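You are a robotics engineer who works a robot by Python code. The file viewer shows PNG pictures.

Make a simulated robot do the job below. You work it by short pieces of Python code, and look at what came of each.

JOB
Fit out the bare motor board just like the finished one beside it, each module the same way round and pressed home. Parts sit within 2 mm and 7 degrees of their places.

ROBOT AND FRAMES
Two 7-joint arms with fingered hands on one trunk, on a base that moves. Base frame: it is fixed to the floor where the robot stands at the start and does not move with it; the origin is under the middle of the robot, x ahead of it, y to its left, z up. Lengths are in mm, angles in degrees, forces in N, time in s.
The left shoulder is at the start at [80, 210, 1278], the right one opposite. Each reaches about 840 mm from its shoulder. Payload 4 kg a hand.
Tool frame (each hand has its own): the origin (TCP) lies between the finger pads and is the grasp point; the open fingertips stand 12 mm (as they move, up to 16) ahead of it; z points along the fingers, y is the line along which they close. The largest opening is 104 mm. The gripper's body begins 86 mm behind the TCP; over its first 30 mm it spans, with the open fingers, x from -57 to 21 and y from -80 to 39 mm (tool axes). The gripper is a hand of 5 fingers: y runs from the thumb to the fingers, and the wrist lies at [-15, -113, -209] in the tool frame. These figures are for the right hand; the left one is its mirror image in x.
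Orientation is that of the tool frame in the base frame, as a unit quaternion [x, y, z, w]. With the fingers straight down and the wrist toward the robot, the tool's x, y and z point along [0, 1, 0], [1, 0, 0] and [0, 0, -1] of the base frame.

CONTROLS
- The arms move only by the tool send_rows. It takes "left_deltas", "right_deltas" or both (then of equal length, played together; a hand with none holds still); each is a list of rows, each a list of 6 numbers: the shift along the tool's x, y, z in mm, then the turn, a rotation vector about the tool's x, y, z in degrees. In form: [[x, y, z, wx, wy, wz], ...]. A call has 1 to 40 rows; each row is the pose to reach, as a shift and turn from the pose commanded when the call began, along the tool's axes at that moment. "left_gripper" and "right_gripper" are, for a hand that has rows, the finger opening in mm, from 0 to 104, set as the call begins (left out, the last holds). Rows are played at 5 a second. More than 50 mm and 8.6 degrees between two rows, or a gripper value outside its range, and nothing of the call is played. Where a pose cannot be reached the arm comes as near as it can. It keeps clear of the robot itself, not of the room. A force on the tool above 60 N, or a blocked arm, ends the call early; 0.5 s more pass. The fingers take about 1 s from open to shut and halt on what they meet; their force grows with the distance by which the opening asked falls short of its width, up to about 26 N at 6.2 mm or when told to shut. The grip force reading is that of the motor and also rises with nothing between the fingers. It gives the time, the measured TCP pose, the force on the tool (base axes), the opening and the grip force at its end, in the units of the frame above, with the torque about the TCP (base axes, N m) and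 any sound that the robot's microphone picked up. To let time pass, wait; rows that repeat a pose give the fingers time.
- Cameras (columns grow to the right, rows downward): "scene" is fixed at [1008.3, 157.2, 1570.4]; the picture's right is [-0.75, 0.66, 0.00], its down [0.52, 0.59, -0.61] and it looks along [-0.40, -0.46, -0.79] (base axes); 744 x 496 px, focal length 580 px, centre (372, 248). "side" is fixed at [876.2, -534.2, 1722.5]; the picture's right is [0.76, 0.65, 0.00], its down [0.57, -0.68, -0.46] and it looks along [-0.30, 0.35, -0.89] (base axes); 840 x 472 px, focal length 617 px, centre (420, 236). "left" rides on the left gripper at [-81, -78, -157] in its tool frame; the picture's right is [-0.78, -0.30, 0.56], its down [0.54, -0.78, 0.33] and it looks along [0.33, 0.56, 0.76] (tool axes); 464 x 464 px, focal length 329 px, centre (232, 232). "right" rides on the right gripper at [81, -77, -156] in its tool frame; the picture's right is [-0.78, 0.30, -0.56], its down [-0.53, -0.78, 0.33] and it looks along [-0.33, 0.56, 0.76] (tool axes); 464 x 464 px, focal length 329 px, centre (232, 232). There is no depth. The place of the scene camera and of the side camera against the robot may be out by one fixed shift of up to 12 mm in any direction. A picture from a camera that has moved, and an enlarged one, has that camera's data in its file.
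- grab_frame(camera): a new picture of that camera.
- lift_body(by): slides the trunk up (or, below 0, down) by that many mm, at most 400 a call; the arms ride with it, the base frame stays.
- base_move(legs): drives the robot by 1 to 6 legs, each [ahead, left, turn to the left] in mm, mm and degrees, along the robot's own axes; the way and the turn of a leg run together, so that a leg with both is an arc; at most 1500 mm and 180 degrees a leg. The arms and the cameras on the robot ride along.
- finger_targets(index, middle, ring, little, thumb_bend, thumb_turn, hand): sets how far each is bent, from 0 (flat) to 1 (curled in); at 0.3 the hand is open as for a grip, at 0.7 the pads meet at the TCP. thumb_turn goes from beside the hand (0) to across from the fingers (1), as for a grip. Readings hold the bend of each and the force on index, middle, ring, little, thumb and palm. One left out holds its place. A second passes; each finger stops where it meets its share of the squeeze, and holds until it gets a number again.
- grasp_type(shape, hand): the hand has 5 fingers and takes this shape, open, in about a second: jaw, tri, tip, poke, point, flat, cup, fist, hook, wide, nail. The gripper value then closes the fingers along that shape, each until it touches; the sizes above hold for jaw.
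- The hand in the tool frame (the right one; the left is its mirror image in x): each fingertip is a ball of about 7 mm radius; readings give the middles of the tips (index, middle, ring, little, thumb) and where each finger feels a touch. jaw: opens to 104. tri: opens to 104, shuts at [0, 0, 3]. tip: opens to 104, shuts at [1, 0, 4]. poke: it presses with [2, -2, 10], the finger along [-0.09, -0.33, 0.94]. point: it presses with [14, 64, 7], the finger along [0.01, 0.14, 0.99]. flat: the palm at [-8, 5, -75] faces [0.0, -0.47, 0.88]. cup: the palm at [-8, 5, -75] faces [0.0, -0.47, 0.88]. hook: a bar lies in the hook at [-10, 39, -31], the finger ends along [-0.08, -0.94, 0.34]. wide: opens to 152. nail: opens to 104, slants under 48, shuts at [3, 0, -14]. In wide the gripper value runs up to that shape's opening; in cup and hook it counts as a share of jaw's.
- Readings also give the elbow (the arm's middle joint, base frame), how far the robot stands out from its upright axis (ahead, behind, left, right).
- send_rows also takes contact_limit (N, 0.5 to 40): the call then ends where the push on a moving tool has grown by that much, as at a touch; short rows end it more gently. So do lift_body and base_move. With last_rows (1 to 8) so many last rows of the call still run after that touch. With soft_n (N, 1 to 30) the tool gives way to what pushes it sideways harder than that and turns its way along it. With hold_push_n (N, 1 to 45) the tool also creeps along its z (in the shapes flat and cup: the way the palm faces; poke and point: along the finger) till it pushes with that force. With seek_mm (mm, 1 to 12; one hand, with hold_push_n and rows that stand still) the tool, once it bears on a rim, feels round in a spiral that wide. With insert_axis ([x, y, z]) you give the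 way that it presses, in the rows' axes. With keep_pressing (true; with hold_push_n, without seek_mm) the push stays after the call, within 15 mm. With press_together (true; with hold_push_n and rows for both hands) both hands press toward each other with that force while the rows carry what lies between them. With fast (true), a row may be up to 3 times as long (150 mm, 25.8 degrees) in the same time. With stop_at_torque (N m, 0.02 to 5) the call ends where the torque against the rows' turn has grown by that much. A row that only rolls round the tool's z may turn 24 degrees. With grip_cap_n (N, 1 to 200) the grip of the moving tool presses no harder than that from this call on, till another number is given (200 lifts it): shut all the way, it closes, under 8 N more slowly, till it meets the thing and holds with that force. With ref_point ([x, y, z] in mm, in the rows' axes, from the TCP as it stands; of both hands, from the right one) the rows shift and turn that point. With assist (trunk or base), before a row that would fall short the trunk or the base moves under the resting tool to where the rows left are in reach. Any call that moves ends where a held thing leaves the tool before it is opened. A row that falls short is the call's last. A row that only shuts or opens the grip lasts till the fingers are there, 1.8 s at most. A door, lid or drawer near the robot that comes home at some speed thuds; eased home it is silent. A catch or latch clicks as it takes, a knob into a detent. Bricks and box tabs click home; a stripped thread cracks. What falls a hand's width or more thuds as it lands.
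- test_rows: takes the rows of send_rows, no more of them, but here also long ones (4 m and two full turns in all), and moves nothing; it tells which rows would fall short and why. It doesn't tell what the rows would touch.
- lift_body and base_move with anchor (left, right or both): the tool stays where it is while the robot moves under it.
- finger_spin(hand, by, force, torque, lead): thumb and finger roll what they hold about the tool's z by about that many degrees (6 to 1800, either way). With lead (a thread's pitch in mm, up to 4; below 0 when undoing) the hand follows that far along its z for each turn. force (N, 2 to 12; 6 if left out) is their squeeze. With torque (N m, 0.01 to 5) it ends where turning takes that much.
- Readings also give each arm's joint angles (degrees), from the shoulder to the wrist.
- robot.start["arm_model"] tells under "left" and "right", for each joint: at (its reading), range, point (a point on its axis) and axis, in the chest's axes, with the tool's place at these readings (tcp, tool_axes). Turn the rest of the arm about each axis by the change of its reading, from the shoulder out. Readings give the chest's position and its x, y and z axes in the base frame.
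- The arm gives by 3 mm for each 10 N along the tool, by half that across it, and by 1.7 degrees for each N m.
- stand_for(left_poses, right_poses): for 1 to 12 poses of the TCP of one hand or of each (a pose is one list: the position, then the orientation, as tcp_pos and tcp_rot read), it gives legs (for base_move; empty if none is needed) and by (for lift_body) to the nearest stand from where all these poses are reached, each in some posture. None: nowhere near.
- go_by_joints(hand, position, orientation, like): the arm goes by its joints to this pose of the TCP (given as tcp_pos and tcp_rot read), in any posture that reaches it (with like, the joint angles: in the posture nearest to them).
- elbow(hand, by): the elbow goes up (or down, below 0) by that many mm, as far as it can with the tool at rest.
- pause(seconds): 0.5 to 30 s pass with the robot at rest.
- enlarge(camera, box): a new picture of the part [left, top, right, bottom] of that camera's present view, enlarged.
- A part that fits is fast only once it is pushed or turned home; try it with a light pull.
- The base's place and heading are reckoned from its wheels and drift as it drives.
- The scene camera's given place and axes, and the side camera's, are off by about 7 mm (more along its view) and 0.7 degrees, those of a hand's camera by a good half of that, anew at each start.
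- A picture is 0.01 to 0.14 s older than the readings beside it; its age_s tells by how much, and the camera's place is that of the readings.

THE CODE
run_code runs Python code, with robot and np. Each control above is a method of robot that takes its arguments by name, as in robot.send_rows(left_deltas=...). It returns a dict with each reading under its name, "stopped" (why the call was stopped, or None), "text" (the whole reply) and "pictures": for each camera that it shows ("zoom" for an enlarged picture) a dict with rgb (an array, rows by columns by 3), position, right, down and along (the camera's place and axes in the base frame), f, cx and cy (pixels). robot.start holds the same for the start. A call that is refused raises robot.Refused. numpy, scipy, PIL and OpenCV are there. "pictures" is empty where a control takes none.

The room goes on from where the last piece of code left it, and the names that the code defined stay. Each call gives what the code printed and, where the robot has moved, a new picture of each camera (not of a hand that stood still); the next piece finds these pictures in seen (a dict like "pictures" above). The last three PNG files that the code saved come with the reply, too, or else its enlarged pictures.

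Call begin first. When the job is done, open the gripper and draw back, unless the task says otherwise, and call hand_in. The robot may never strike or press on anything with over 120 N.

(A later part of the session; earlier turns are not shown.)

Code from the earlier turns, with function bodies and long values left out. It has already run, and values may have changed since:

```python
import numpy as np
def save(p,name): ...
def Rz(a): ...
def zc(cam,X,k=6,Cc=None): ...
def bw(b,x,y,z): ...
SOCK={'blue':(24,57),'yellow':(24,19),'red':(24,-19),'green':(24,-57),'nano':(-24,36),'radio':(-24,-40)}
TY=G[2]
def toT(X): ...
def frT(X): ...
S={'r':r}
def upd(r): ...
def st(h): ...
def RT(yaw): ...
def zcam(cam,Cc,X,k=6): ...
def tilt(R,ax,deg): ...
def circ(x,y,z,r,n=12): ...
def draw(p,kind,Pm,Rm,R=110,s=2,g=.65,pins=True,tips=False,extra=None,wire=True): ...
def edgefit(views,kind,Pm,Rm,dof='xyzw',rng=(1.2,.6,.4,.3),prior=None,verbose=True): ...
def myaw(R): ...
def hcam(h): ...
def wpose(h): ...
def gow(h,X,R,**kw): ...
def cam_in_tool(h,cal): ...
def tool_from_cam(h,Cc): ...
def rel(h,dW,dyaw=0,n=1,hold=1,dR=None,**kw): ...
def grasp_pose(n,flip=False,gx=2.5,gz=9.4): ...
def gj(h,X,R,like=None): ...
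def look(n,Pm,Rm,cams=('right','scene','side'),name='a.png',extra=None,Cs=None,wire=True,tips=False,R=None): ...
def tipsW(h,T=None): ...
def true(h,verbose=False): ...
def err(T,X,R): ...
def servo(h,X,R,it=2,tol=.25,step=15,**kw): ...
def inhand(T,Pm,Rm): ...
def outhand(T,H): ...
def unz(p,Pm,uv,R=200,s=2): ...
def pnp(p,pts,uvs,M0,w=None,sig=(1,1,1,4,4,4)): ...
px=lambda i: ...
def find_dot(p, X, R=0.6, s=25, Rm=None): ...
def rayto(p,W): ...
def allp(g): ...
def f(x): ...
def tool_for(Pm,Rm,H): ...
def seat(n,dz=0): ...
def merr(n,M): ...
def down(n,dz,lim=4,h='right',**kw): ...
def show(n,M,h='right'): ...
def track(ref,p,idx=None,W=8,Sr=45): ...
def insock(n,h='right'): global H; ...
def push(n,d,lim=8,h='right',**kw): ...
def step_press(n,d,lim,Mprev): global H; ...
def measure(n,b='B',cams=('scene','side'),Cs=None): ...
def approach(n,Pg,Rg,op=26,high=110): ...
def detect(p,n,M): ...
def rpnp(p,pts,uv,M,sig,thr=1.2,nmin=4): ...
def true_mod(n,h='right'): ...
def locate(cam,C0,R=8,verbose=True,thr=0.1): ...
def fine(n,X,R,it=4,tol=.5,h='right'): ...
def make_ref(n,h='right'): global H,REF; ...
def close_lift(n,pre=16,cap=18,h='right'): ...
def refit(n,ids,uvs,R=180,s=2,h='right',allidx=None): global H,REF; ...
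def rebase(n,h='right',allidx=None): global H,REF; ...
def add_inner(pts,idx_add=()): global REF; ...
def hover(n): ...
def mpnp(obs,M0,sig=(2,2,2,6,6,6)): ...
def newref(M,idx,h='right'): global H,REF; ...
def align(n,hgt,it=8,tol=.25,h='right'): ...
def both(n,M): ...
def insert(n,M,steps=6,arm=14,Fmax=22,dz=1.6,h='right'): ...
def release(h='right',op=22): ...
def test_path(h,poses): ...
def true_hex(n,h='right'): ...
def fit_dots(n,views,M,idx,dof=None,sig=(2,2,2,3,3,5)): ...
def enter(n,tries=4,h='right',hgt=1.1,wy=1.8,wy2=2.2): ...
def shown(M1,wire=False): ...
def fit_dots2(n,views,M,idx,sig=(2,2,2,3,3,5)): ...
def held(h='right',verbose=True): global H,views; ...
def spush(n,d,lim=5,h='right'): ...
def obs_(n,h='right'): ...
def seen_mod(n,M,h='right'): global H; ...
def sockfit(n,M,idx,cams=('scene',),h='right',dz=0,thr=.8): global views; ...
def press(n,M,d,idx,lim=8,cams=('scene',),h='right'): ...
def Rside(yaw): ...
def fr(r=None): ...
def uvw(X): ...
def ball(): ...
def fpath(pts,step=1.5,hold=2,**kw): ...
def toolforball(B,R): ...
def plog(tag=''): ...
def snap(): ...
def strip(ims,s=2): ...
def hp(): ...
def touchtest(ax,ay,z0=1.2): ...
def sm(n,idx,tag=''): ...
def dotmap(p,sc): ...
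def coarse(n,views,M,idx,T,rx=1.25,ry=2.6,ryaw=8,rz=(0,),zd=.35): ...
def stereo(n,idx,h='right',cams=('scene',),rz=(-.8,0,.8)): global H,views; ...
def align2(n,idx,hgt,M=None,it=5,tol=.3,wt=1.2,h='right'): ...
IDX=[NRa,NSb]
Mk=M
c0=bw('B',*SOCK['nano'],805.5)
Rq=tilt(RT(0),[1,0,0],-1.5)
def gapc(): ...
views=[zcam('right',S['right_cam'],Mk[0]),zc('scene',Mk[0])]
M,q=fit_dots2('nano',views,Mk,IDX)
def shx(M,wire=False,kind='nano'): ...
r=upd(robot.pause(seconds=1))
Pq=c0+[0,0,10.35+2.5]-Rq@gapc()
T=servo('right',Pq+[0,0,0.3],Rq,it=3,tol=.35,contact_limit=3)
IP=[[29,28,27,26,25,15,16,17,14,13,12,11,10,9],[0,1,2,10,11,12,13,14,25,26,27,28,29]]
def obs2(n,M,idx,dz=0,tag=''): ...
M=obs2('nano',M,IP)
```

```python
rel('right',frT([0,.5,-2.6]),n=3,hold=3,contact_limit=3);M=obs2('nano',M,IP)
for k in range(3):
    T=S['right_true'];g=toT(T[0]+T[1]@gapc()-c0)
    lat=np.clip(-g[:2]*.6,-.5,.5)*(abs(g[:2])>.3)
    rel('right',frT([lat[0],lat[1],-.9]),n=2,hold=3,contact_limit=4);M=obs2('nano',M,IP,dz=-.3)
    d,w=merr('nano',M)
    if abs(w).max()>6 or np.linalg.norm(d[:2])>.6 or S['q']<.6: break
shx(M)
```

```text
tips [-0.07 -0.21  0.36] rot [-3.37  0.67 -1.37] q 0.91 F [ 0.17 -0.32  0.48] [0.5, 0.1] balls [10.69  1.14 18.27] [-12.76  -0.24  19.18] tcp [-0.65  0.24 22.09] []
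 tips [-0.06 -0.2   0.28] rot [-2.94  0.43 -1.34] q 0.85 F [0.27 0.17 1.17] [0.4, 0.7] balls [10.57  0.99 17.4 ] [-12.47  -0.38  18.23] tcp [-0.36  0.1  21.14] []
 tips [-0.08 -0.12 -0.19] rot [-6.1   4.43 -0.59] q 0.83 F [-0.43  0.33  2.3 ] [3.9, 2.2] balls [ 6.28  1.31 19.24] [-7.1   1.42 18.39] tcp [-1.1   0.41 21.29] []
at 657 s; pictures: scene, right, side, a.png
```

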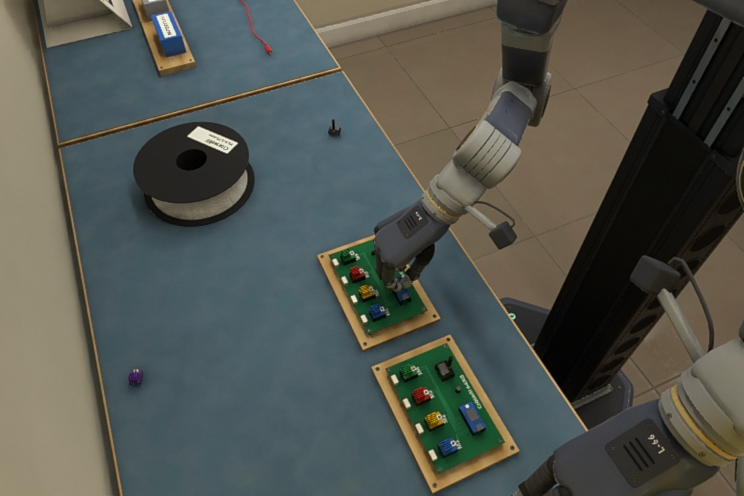

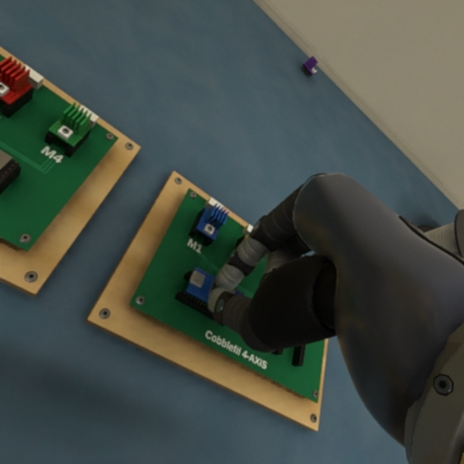

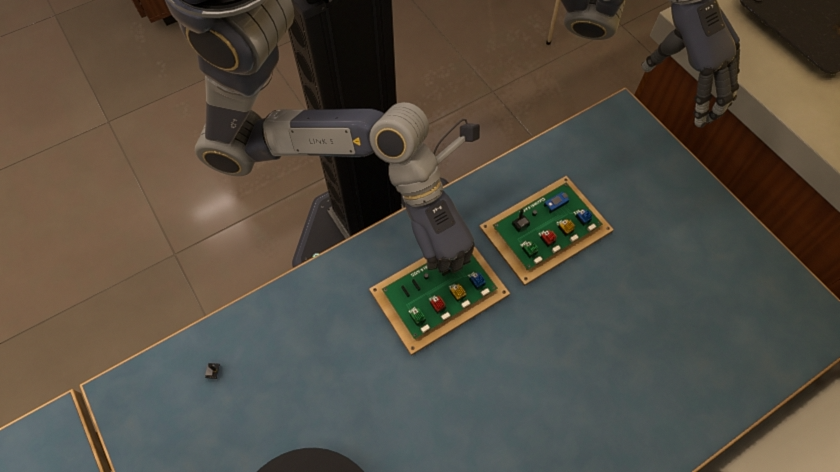

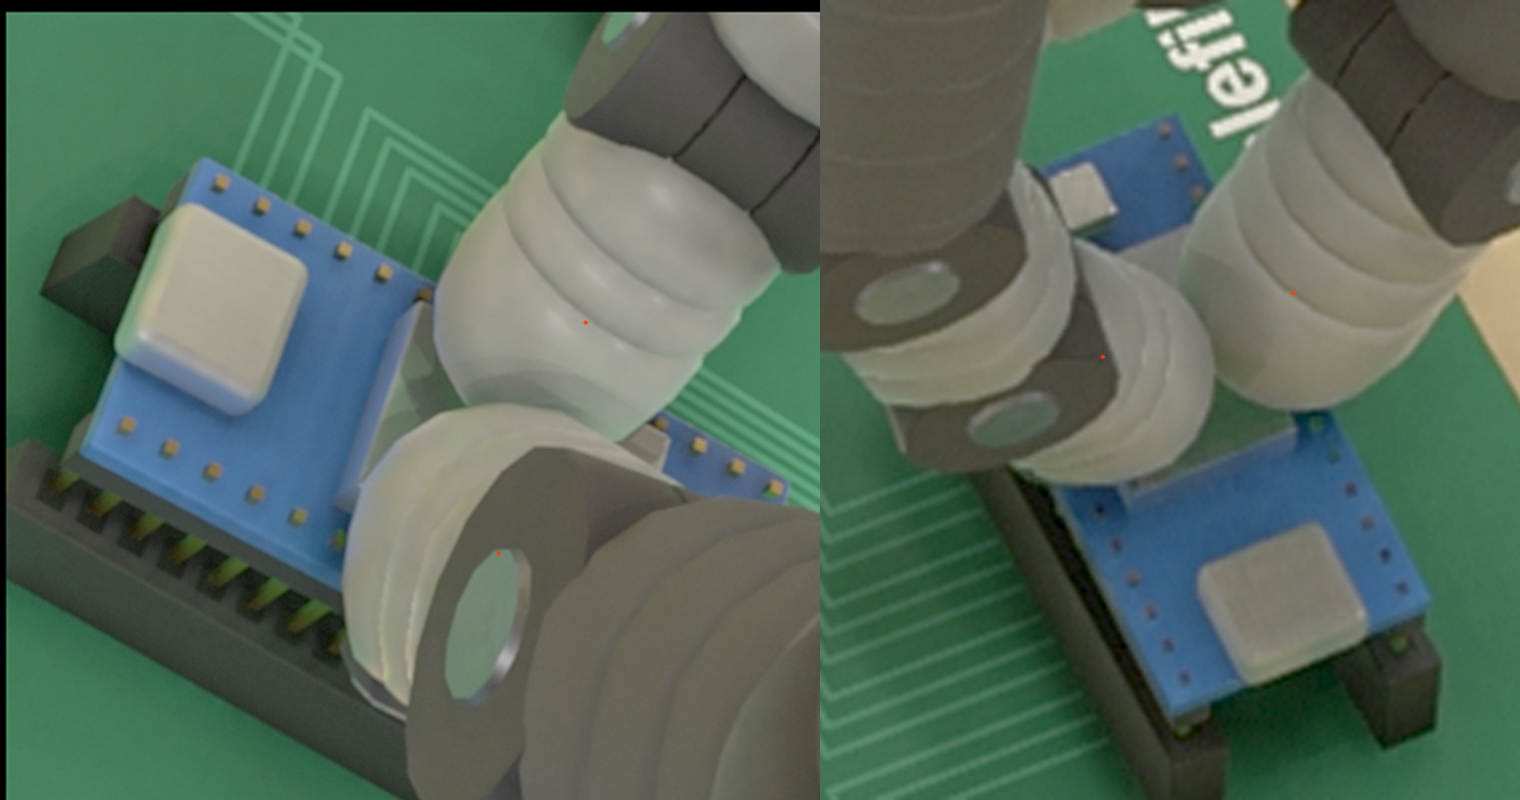

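```python
fr();print(S['r']['right_width'],S['r']['right_finger_force'])
rel('right',[0,0,7],n=3,hold=2,grip_cap_n=2);fr();print(S['r']['right_width'],S['r']['right_finger_force'])
M=obs2('nano',M,IP);shx(M)
```

```text
[0.7, 0.97, 0.99, 1.0, 0.68, 1.0] [3.9, 0.1, 0.1, 0.0, 2.2, 0.1] [[0.9, 7.3, 2.3], [1.0, -6.1, 2.7]] [-0.31, 0.44, 2.3] [[-2.0, 5.6, 8.2], None, None, None, [0.2, -2.2, 5.9]] []
8.4 8.1
STOPPED: stopped in row 4 (right hand): the held thing left the tool; the commanded pose is now the measured one
[0.66, 0.95, 0.96, 0.97, 0.66, 1.0] [0.0, 0.1, 0.0, 0.1, 0.1, 0.0] [[0.5, 11.2, 3.6], [0.9, -12.9, 2.7]] [0.2, 0.1, 0.0] None []
8.4 0.1
 tips [-0.01 -0.21 -0.78] rot [-12.47   0.29  -0.76] q 0.85 F [0.16 0.15 0.  ] [0.0, 0.1] balls [10.17  0.12 20.45] [-13.95   0.55  20.55] tcp [-1.14 -0.37 23.68] []
at 658 s; pictures: scene, side, a.png
```

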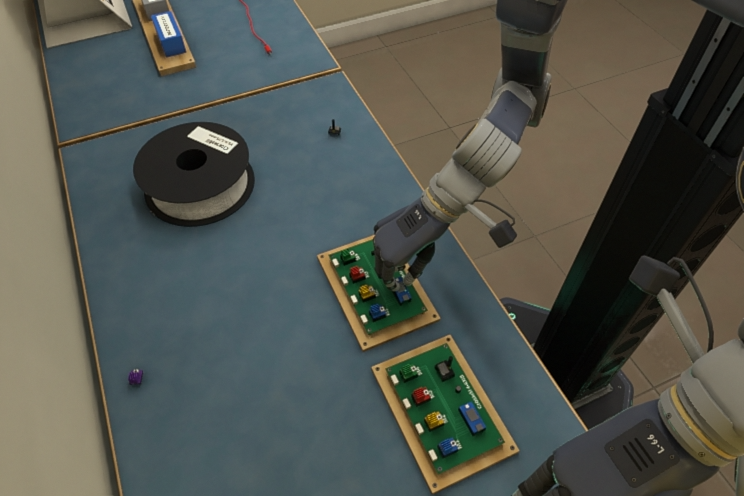

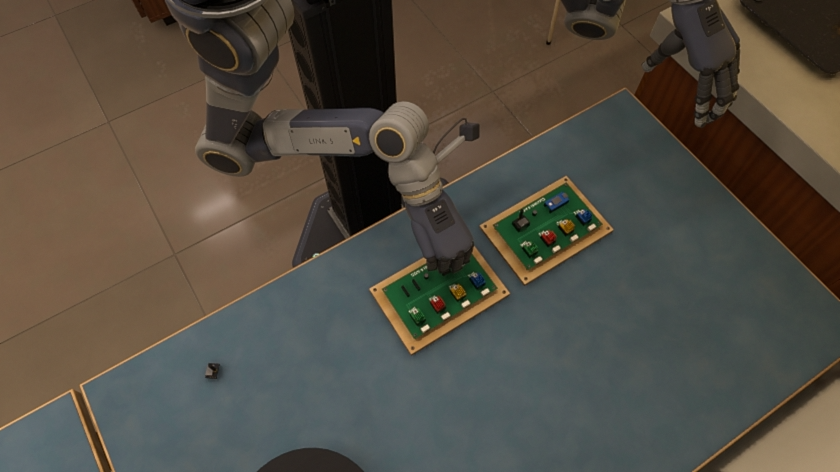

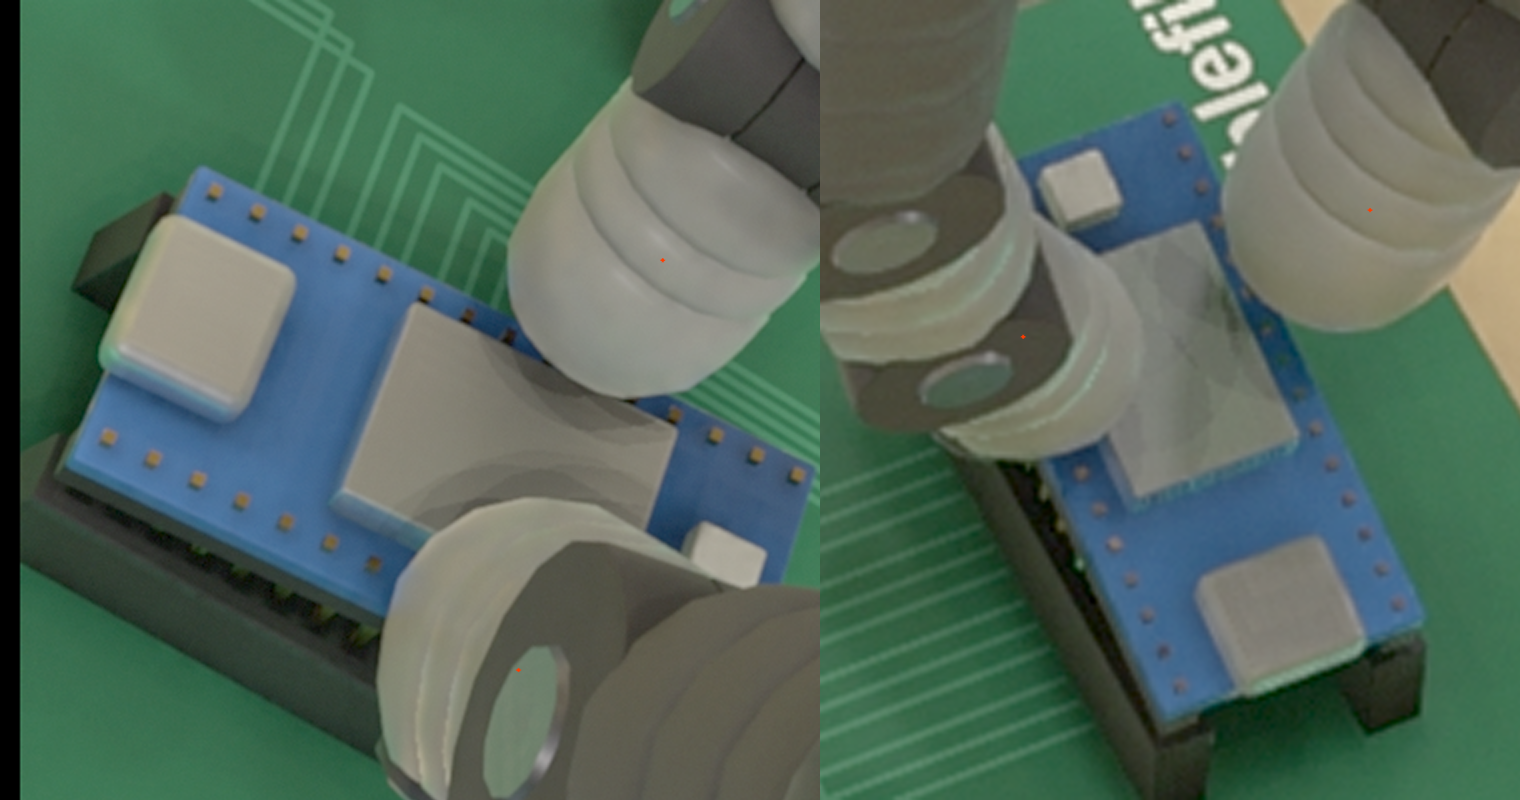

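```python
Mk=M
rel('right',[0,0,12],n=3,hold=0);rel('right',[0,0,45],n=2,hold=0,grip_cap_n=200)
cF=bw('F',*SOCK['nano'],805.5)
r=upd(robot.finger_targets(index=0.665,thumb_bend=0.655,thumb_turn=1.0,hand='right'));fr()
r=upd(robot.pause(seconds=1));fr();print(gapc())
PF=cF+[0,0,4.1+2.5]-Rq@gapc()
gow('right',PF+[0,0,70],Rq);gow('right',PF+[0,0,12],Rq,contact_limit=3);st('right')
T=servo('right',PF+[0,0,1],Rq,it=3,tol=.4,contact_limit=3)
MF=(bw('F',*SOCK['nano'],809.5),Rz(TY))
print([toT(e-cF) for e in tipsW('right',T)])
views=[zcam('right',S['right_cam'],MF[0]),zc('scene',MF[0])];shx(MF,wire=True)
```

```text
[0.66, 0.93, 0.95, 0.96, 0.66, 1.0] [0.0, 0.1, 0.0, 0.0, 0.1, 0.0] [[6.7, 11.1, 3.5], [0.1, -15.5, 3.4]] [-0.05, -0.05, -0.23] None []
[0.66, 0.93, 0.95, 0.96, 0.66, 1.0] [0.1, 0.0, 0.1, 0.1, 0.0, 0.1] [[6.7, 11.1, 3.5], [0.1, -15.5, 3.4]] [0.02, -0.05, 0.31] None []
[ 3.4  -1.4  11.25]
right T [674.36 225.8  836.2 ] yaw 0.1 z [  2.6   -0.17 -99.97] F [-0.4, 0.4, -0.1] w 12.4 0.0 q [-52.1, 24.2, -23.6, 86.7, -27.7, -96.8, 68.3] elb [492.04 -61.68 927.3 ] chest z 1209.2
  err T [ 1.04  1.38 -9.27] [ 0.04 -0.12 -0.3 ] screws 8
  err T [0.41 0.   0.05] [ 0.08 -0.18  0.19] screws 8
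  err T [ 0.42 -0.53 -0.97] [-0.02  0.15 -0.14] screws 8
  err T [ 0.4  -0.27  0.38] [-0.02  0.16 -0.14] screws 8
[array([11.89,  3.6 , 15.32]), array([-14.69,  -3.06,  14.65])]
at 669 s; pictures: scene, right, side, a.png
```

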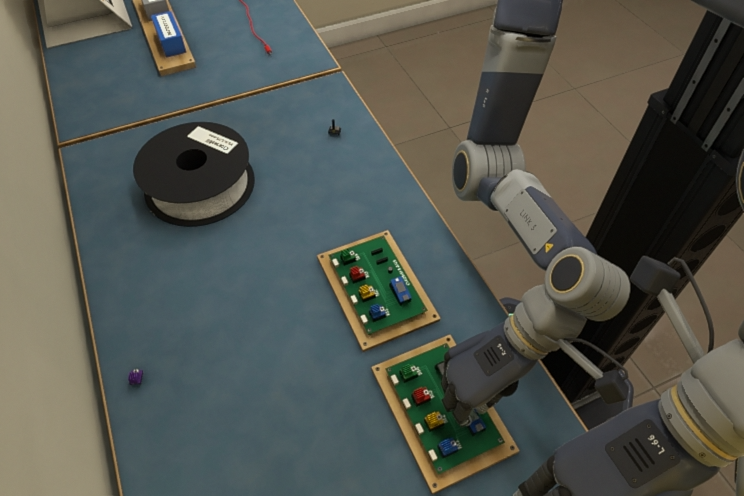

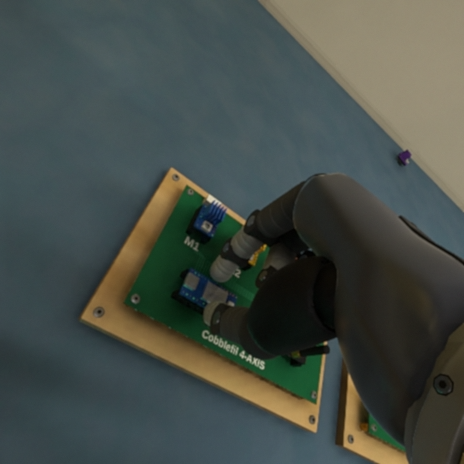

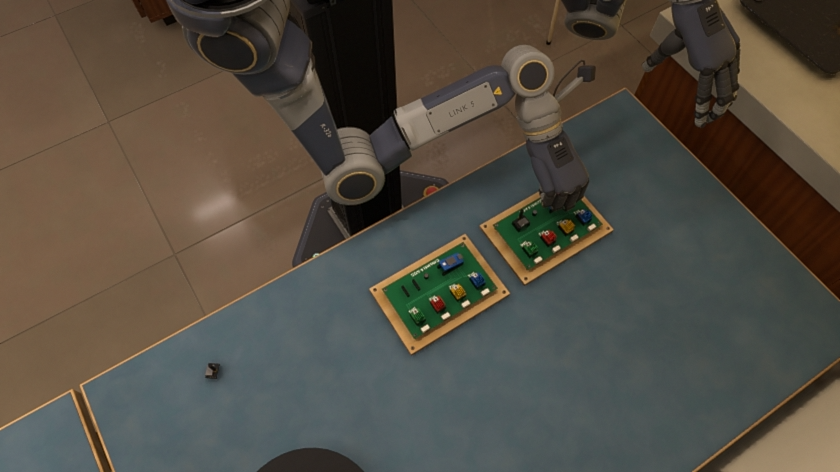

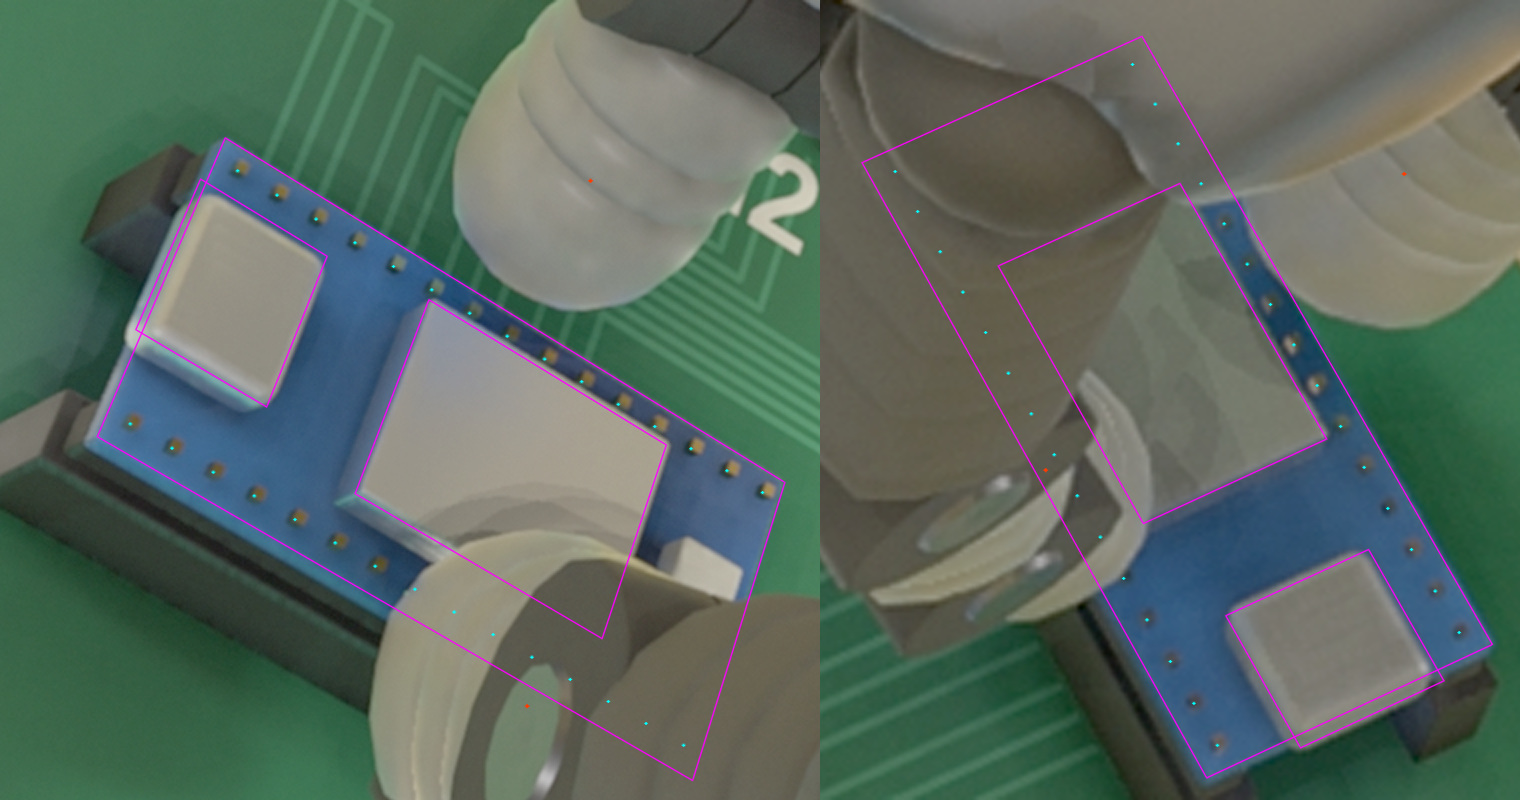

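```python
rel('right',[0,0,6],n=2,hold=0)
r=upd(robot.grasp_type(shape='tip',hand='right'))
r=rel('right',[0,0,0],hold=10,right_gripper=7.8);fr();print(r['right_width'])
r=upd(robot.finger_targets(little=0.96,hand='right'));fr();print(r['right_width'],gapc())
PF=cF+[0,0,4.1+2.5]-Rq@gapc()
T=servo('right',PF+[0,0,0],Rq,it=3,tol=.4,contact_limit=3)
def fl(c,tag=''):
    T=true('right');r=S['r'];F=toT(r.get('right_mean force',r['right_force']))
    print(tag,'F',F,r['right_finger forces'][0::4],'balls',*[toT(e-c) for e in tipsW('right',T)],'tcp',toT(T[0]-c),r['right_bend'][0::4],r['right_finger_force']);return F,[toT(e-c) for e in tipsW('right',T)]
fl(cF)
rel('right',[0,0,-2],n=2,hold=3,contact_limit=3);F,b=fl(cF)
for k in range(5):
    rel('right',[0,0,-.9],n=2,hold=3,contact_limit=5);F,b=fl(cF,k)
    if b[0][0]-b[1][0]<19 or F[2]>6: break
views=[zcam('right',S['right_cam'],MF[0]),zc('scene',MF[0])];shx(MF,wire=False)
```

```text
[0.66, 0.93, 0.95, 0.96, 0.67, 1.0] [0.1, 0.1, 0.1, 0.0, 0.0, 0.0] [[1.4, 10.8, 4.2], [-0.1, -12.3, 2.9]] [-0.02, -0.09, 0.09] None []
7.9
[0.66, 0.93, 0.95, 0.96, 0.66, 1.0] [0.1, 0.0, 0.0, 0.0, 0.0, 0.0] [[1.4, 10.8, 4.2], [-0.1, -12.3, 2.9]] [-0.29, -0.43, 0.01] None []
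7.9 [ 0.65  0.05 11.35]
  err T [-0.78  2.32 -6.52] [-0.    0.15 -0.14] screws 8
  err T [ 0.2   0.43 -0.99] [0.06 0.12 0.35] screws 8
  err T [0.23 0.15 0.96] [ 0.11  0.05 -0.17] screws 8
  err T [ 0.1  -0.05  0.22] [ 0.11  0.04 -0.14] screws 8
 F [0.08 0.12 0.26] [0.1, 0.0] balls [10.46  0.81 13.82] [-12.66  -0.74  14.5 ] tcp [-0.44 -0.6  17.73] [0.66, 0.66] 0.0
 F [-0.47  0.13 -0.09] [0.1, 0.0] balls [11.15  0.79 12.56] [-11.97  -0.77  13.24] tcp [ 0.25 -0.63 16.47] [0.66, 0.66] 0.0
0 F [ 0.09 -0.49  0.22] [0.3, 0.1] balls [10.68  1.15 12.  ] [-12.44  -0.41  12.68] tcp [-0.22 -0.27 15.91] [0.66, 0.66] 0.3
1 F [-0.28  0.31  0.71] [0.4, 0.4] balls [11.11  0.34 11.2 ] [-12.01  -1.23  11.88] tcp [ 0.2  -1.09 15.11] [0.66, 0.66] 0.5
2 F [-0.68  0.09  1.94] [0.7, 1.2] balls [11.57  0.49 10.36] [-11.54  -1.08  11.23] tcp [ 0.7  -0.95 14.36] [0.66, 0.66] 0.6
3 F [0.21 0.57 2.86] [1.7, 1.2] balls [11.05  0.26  9.97] [-12.07  -1.3   10.81] tcp [ 0.17 -1.18 13.96] [0.66, 0.66] 1.6
4 F [-0.35 -0.53  4.69] [2.8, 2.1] balls [10.99  0.77  9.47] [-12.13  -0.77  10.29] tcp [ 0.11 -0.66 13.44] [0.65, 0.66] 2.3
at 685 s; pictures: scene, right, side, a.png
```

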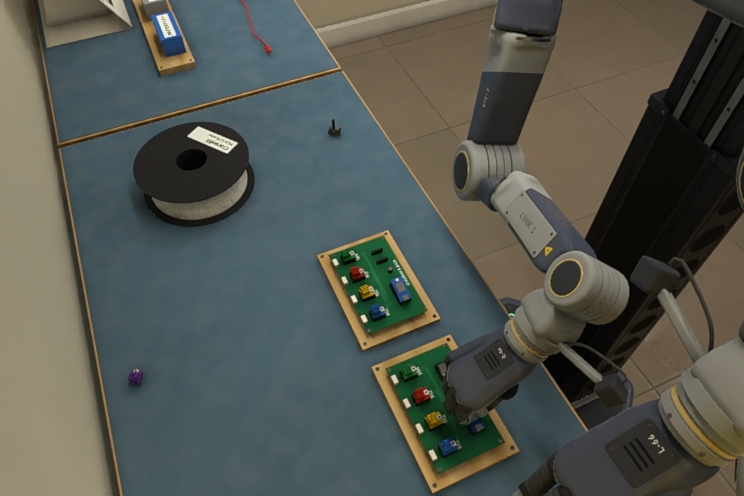

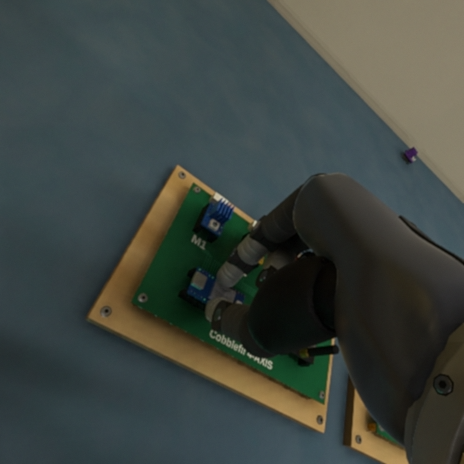

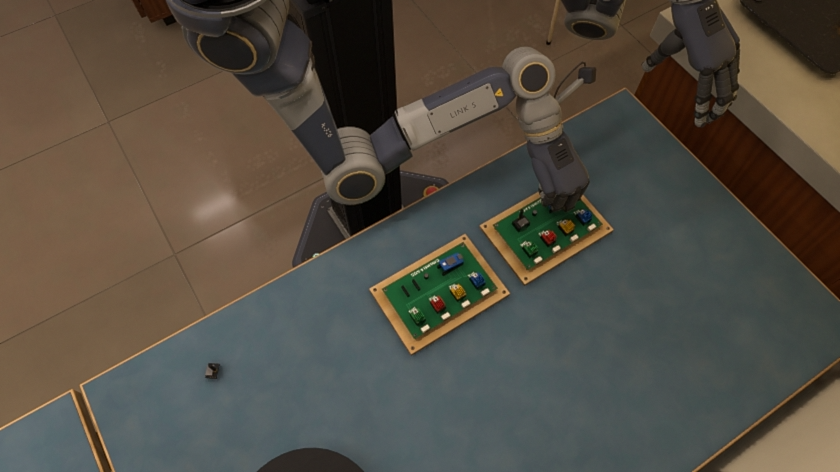

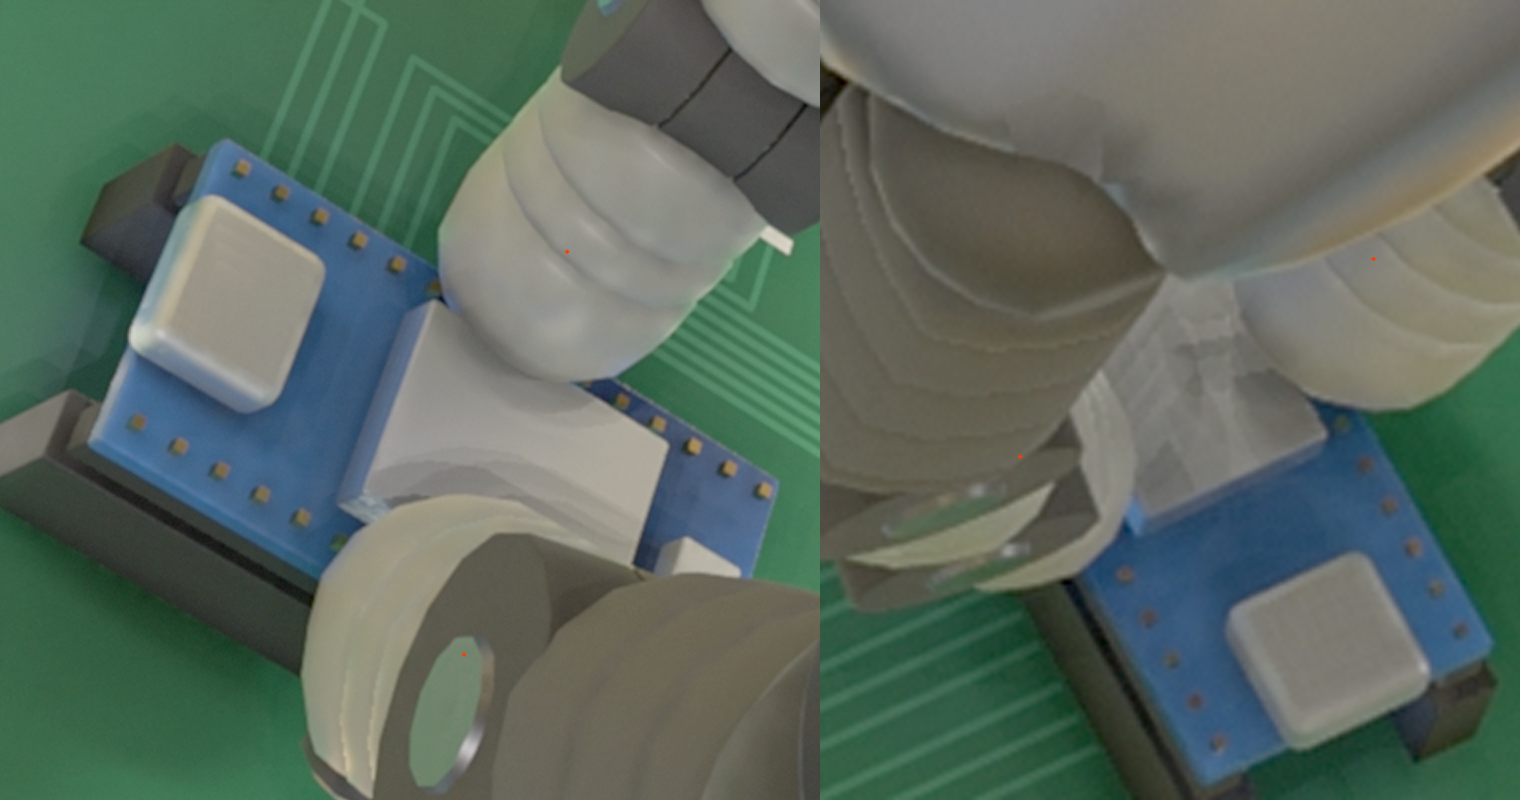

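```python
for k in range(9):
    rel('right',[0,0,-1.3],n=2,hold=3,contact_limit=6);F,b=fl(cF,k)
    if not 19<b[0][0]-b[1][0]<28 or F[2]>19 or np.linalg.norm(F[:2])>4: break
views=[zcam('right',S['right_cam'],MF[0]),zc('scene',MF[0])];shx(MF,wire=False);print(S['r'].get('right_touch'))
for k in range(6):
    rel('right',[0,0,3],n=3,hold=2);F,b=fl(cF,'up')
    if F[2]<.8: break
```

```text
0 F [-0.08  0.62  5.04] [2.6, 2.6] balls [11.22  0.41  9.41] [-11.9   -1.15  10.23] tcp [ 0.34 -1.04 13.38] [0.66, 0.66] 2.8
1 F [-0.4  -0.08  6.8 ] [3.4, 3.8] balls [11.4   0.53  9.1 ] [-11.72  -1.02   9.9 ] tcp [ 0.51 -0.91 13.06] [0.66, 0.66] 4.1
2 F [-1.2  -1.26 10.53] [4.2, 5.1] balls [11.73  1.04  8.75] [-12.69  -1.     9.72] tcp [ 0.85 -0.4  12.71] [0.66, 0.66] 5.2
3 F [-0.32 -1.19 12.3 ] [5.7, 6.8] balls [11.46  1.15  8.42] [-12.97  -0.88   9.33] tcp [ 0.57 -0.29 12.35] [0.65, 0.66] 6.2
4 F [-1.09 -1.67 13.96] [3.3, 11.0] balls [13.48  2.19  6.8 ] [-12.35  -0.97   8.11] tcp [ 0.37  0.73 11.6 ] [0.64, 0.66] 6.8
5 F [-2.04 -1.31 14.54] [3.1, 12.2] balls [13.58  2.18  6.62] [-12.25  -0.98   7.95] tcp [ 0.48  0.72 11.43] [0.63, 0.65] 7.9
6 F [-2.48 -1.15 16.66] [3.1, 14.0] balls [13.67  1.68  6.65] [-12.35  -0.79   7.57] tcp [ 0.37  0.92 11.06] [0.63, 0.65] 8.5
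STOPPED: stopped in row 3 (right hand): the force on the tool changed by as much as was asked; the commanded pose now lies on the row's line, as far along as the tool got
7 F [-1.23 -0.07  0.9 ] [2.4, 3.5] balls [15.39 -0.54 -0.06] [-15.25  -1.42   2.11] tcp [ 0.69 -0.58  5.29] [0.62, 0.65] 2.6
[[0.3, 9.5, 4.6], None, None, None, [-1.1, -10.5, 3.9]]
up F [-0.32  0.14 -0.11] [1.6, 2.4] balls [15.18 -0.7   2.57] [-15.46  -1.59   4.72] tcp [ 0.48 -0.74  7.91] [0.63, 0.65] 1.4
at 696 s; pictures: scene, right, side, a.png
```

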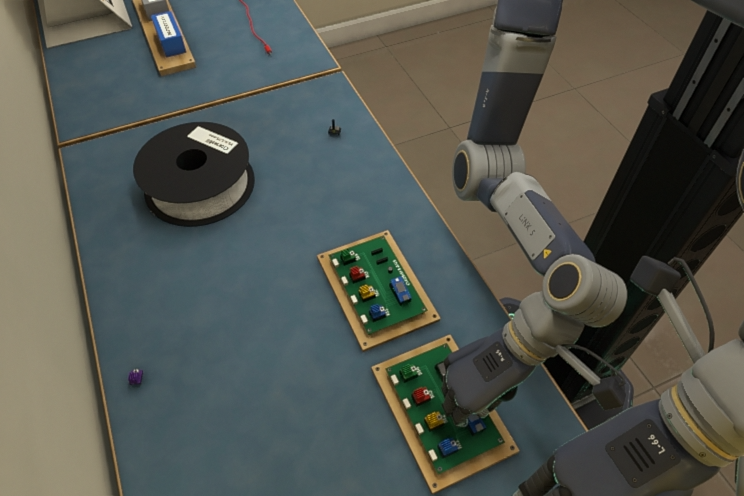

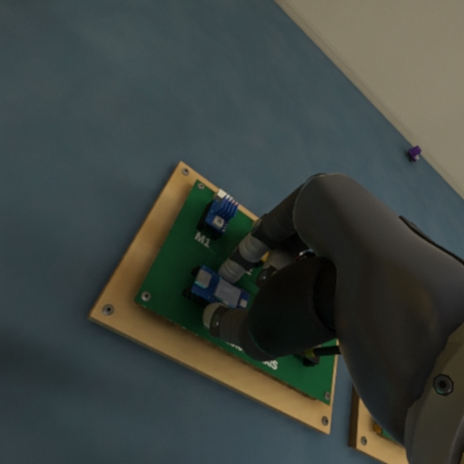

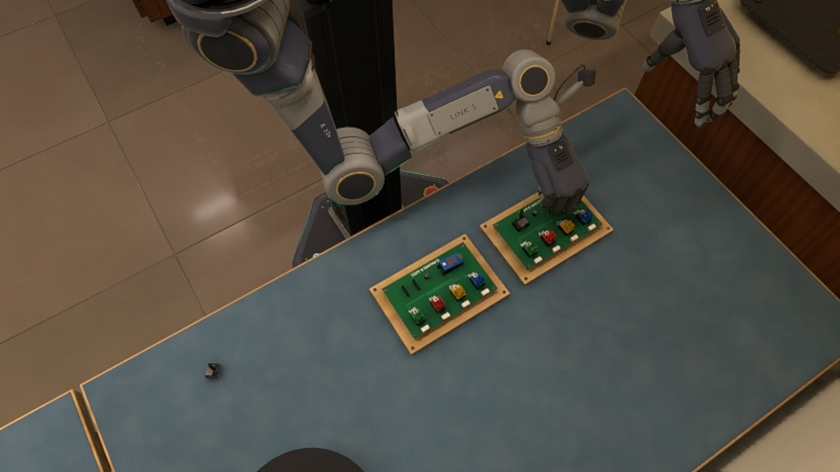

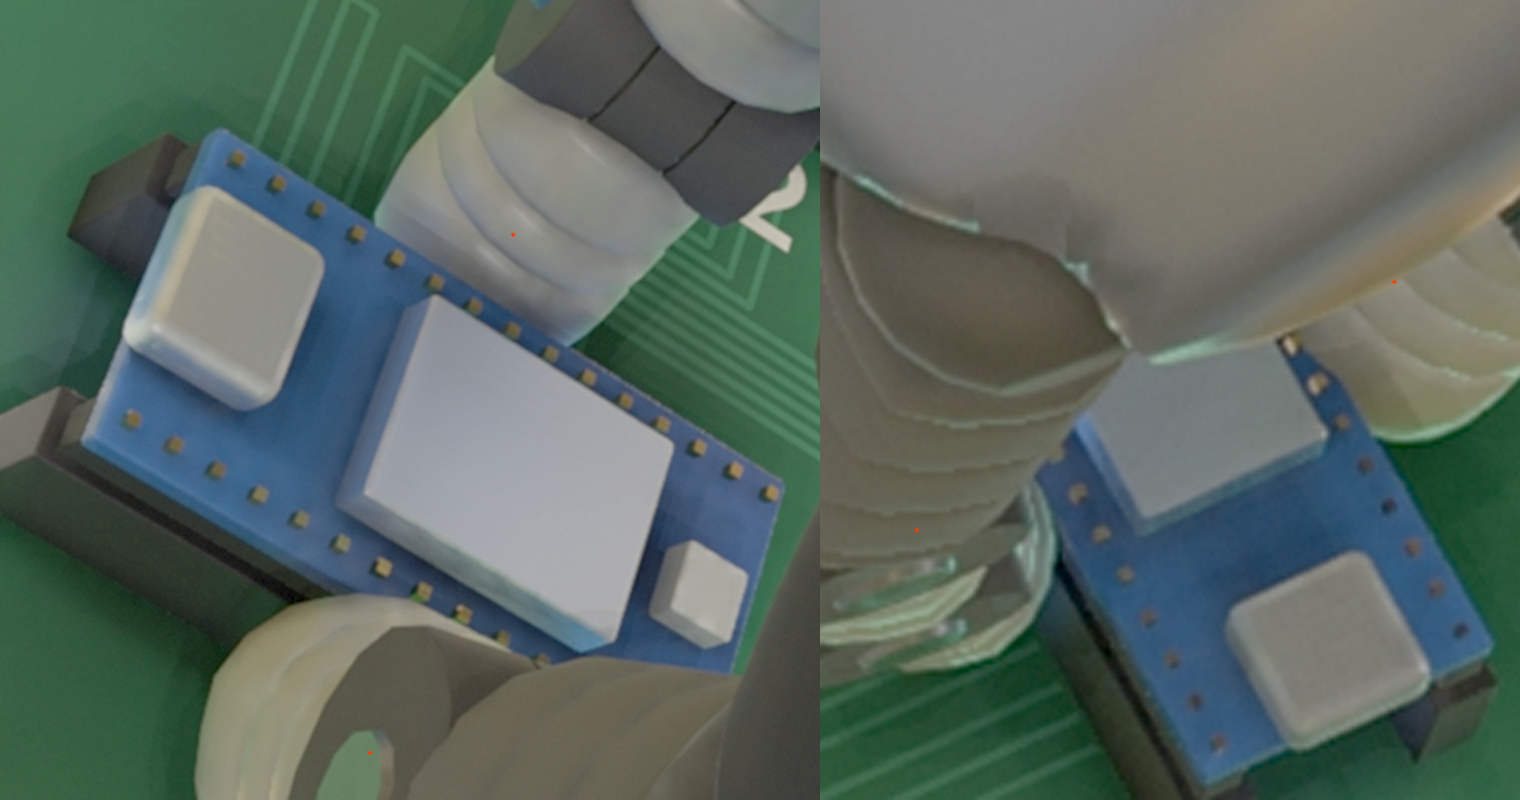

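```python
r=rel('right',[0,0,0],hold=6,right_gripper=24,grip_cap_n=2);fr()
rel('right',[0,0,15],n=4,hold=0,contact_limit=3)
r=rel('right',[0,0,0],hold=10,right_gripper=5.5);fr();print(r['right_width'])
r=upd(robot.finger_targets(little=0.96,hand='right'));fr();print(r['right_width'],gapc())
PF=cF+[0,0,4.1+2.5]-Rq@gapc()
T=servo('right',PF+[0,0,0.5]+frT([-.3,0,0]),Rq,it=3,tol=.4,contact_limit=3)
fl(cF)
rel('right',[0,0,-1.5],n=2,hold=3,contact_limit=3);F,b=fl(cF)
for k in range(8):
    rel('right',[0,0,-1.1],n=2,hold=3,contact_limit=5);F,b=fl(cF,k)
    if b[0][0]-b[1][0]<17.5 or F[2]>7: break
views=[zcam('right',S['right_cam'],MF[0]),zc('scene',MF[0])];shx(MF,wire=True)
```

```text
[0.6, 0.93, 0.95, 0.96, 0.6, 1.0] [0.0, 0.0, 0.0, 0.0, 0.1, 0.1] [[0.5, 19.1, 3.1], [-0.3, -20.5, 2.9]] [0.04, 0.0, -0.19] None []
[0.66, 0.93, 0.95, 0.96, 0.67, 1.0] [0.1, 0.0, 0.0, 0.0, 0.1, 0.0] [[1.1, 9.9, 4.3], [-0.1, -11.2, 3.2]] [-0.2, 0.12, 0.04] None []
5.0
[0.66, 0.93, 0.95, 0.96, 0.67, 1.0] [0.1, 0.0, 0.0, 0.0, 0.0, 0.0] [[1.1, 9.9, 4.3], [-0.1, -11.2, 3.2]] [0.1, -0.21, 0.24] None []
6.0 [ 0.5   0.15 11.55]
  err T [-1.18  0.71 -4.4 ] [-0.08 -0.44 -0.16] screws 8
  err T [ 0.24 -0.45 -0.19] [-0.27  0.14 -0.18] screws 8
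  err T [-0.14 -0.24  0.3 ] [ 0.24 -0.12  0.34] screws 8
  err T [ 0.24 -0.69 -0.05] [-0.15  0.03 -0.18] screws 8
 F [0.26 0.02 0.  ] [0.1, 0.0] balls [ 9.01  1.33 14.66] [-12.1    0.07  15.19] tcp [-0.99  0.19 18.69] [0.66, 0.67] 0.0
 F [-0.07  0.22  0.45] [0.4, 0.0] balls [ 9.07  0.38 13.23] [-12.05  -0.88  13.76] tcp [-0.94 -0.76 17.26] [0.66, 0.67] 0.1
0 F [ 0.52 -0.03  0.47] [0.4, 0.0] balls [ 9.53  0.35 12.76] [-11.58  -0.92  13.29] tcp [-0.47 -0.79 16.79] [0.66, 0.67] 0.4
1 F [0.66 0.55 1.23] [1.5, 0.2] balls [10.33 -0.04 11.09] [-11.81  -1.21  12.28] tcp [-0.7  -1.08 15.78] [0.66, 0.67] 0.8
2 F [0.65 0.2  3.04] [2.5, 1.1] balls [10.62  0.31  9.98] [-11.52  -0.84  11.16] tcp [-0.41 -0.73 14.67] [0.65, 0.67] 1.5
3 F [ 0.92 -0.34  3.37] [2.4, 1.2] balls [10.62  0.35  9.98] [-11.52  -0.81  11.16] tcp [-0.41 -0.7  14.67] [0.65, 0.67] 1.8
4 F [ 0.48 -0.72  4.59] [3.4, 1.7] balls [10.58  0.59  9.57] [-11.56  -0.56  10.74] tcp [-0.45 -0.46 14.25] [0.65, 0.67] 2.2
5 F [-0.51 -0.84  7.21] [3.6, 3.7] balls [11.23  0.67  9.05] [-11.81  -0.59  10.09] tcp [ 0.19 -0.38 13.73] [0.66, 0.67] 3.7
at 715 s; pictures: scene, right, side, a.png
```

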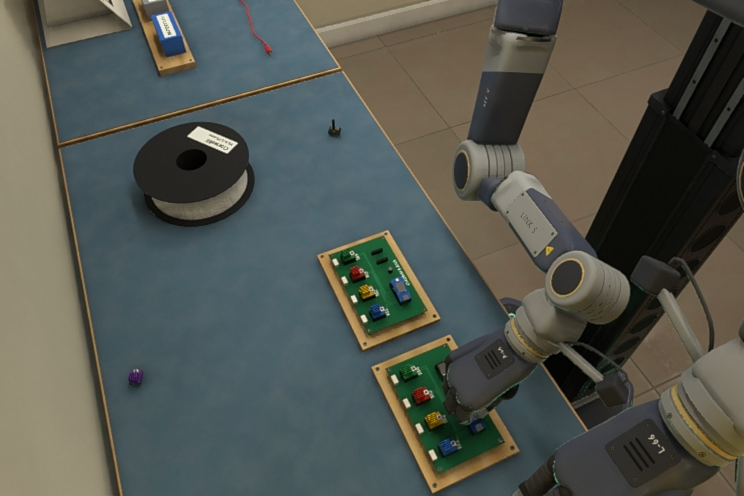

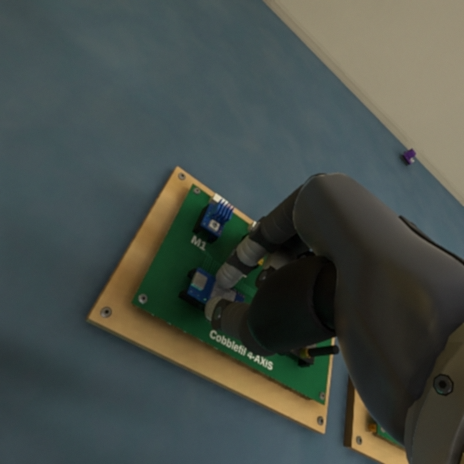

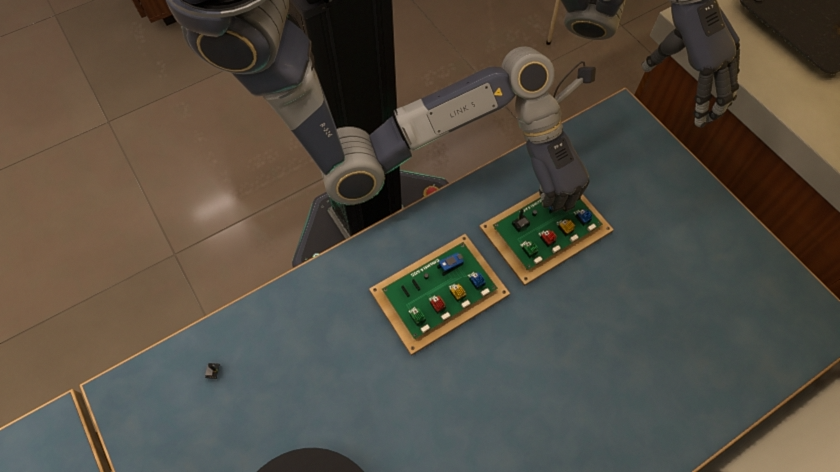

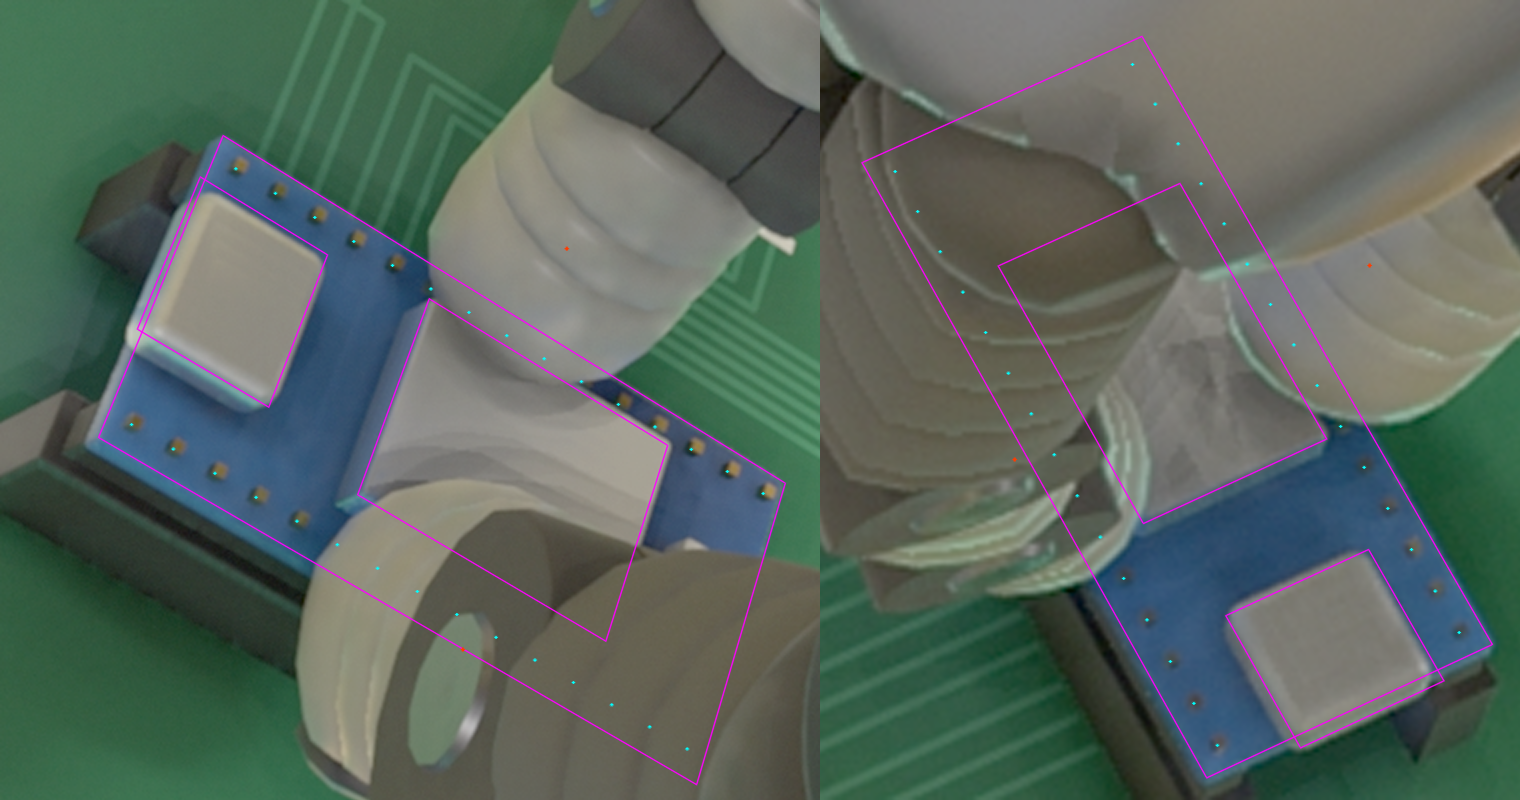

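```python
rel('right',[0,0,-1.2],n=2,hold=2,contact_limit=6);F,b=fl(cF)
rel('right',[0,0,0],hold=6,right_gripper=0,grip_cap_n=2.5);F,b=fl(cF,'sq')
for k in range(9):
    g=b[0][0]-b[1][0]
    if not 17.5<g<26.5 or F[2]>22 or np.linalg.norm(F[:2])>4: break
    rel('right',[0,0,-1.3],n=2,hold=3,contact_limit=6,grip_cap_n=float(max(2.5,.25*F[2])));F,b=fl(cF,k)
views=[zcam('right',S['right_cam'],MF[0]),zc('scene',MF[0])];shx(MF,wire=False);print(S['r'].get('right_touch'))
```

```text
F [ 0.19 -1.44  8.44] [5.2, 4.4] balls [11.    0.91  8.73] [-12.04  -0.34   9.73] tcp [-0.05 -0.14 13.39] [0.66, 0.67] 5.2
sq F [ 0.21 -1.4   8.81] [5.6, 6.2] balls [9.5  0.83 9.33] [-10.85  -0.4   10.72] tcp [-0.02 -0.3  13.24] [0.67, 0.67] 2.5
0 F [-0.78 -0.68 10.94] [6.0, 8.4] balls [9.8  0.58 9.13] [-10.54  -0.68  10.5 ] tcp [ 0.28 -0.57 13.03] [0.67, 0.67] 2.9
1 F [-0.25 -1.19 12.44] [7.3, 8.9] balls [9.67 0.64 9.01] [-10.68  -0.61  10.36] tcp [ 0.15 -0.51 12.9 ] [0.67, 0.67] 2.9
2 F [-1.79 -0.33 14.3 ] [7.7, 10.8] balls [9.72 1.06 8.98] [-10.91  -1.6    9.8 ] tcp [ 0.2  -0.1  12.87] [0.67, 0.67] 3.6
3 F [-0.9  -1.83 16.33] [11.6, 9.6] balls [9.98 1.04 8.88] [-12.25   0.6    9.31] tcp [ 0.44 -0.12 12.74] [0.67, 0.66] 4.1
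4 F [-0.34 -1.76 18.36] [11.4, 12.2] balls [9.36 0.23 9.44] [-11.64  -1.69   9.18] tcp [ 0.54  0.09 12.83] [0.67, 0.67] 3.5
5 F [-0.98 -2.86 21.48] [14.2, 13.5] balls [9.37 0.4  9.27] [-11.63  -1.52   8.96] tcp [ 0.54  0.25 12.64] [0.67, 0.67] 4.7
6 F [-0.95 -3.05 23.04] [15.0, 14.6] balls [9.49 0.47 9.22] [-11.51  -1.45   8.9 ] tcp [ 0.66  0.32 12.58] [0.68, 0.67] 5.4
[[1.5, 6.8, 8.0], None, None, None, [-1.2, -9.1, 6.9]]
at 726 s; pictures: scene, side, a.png
```

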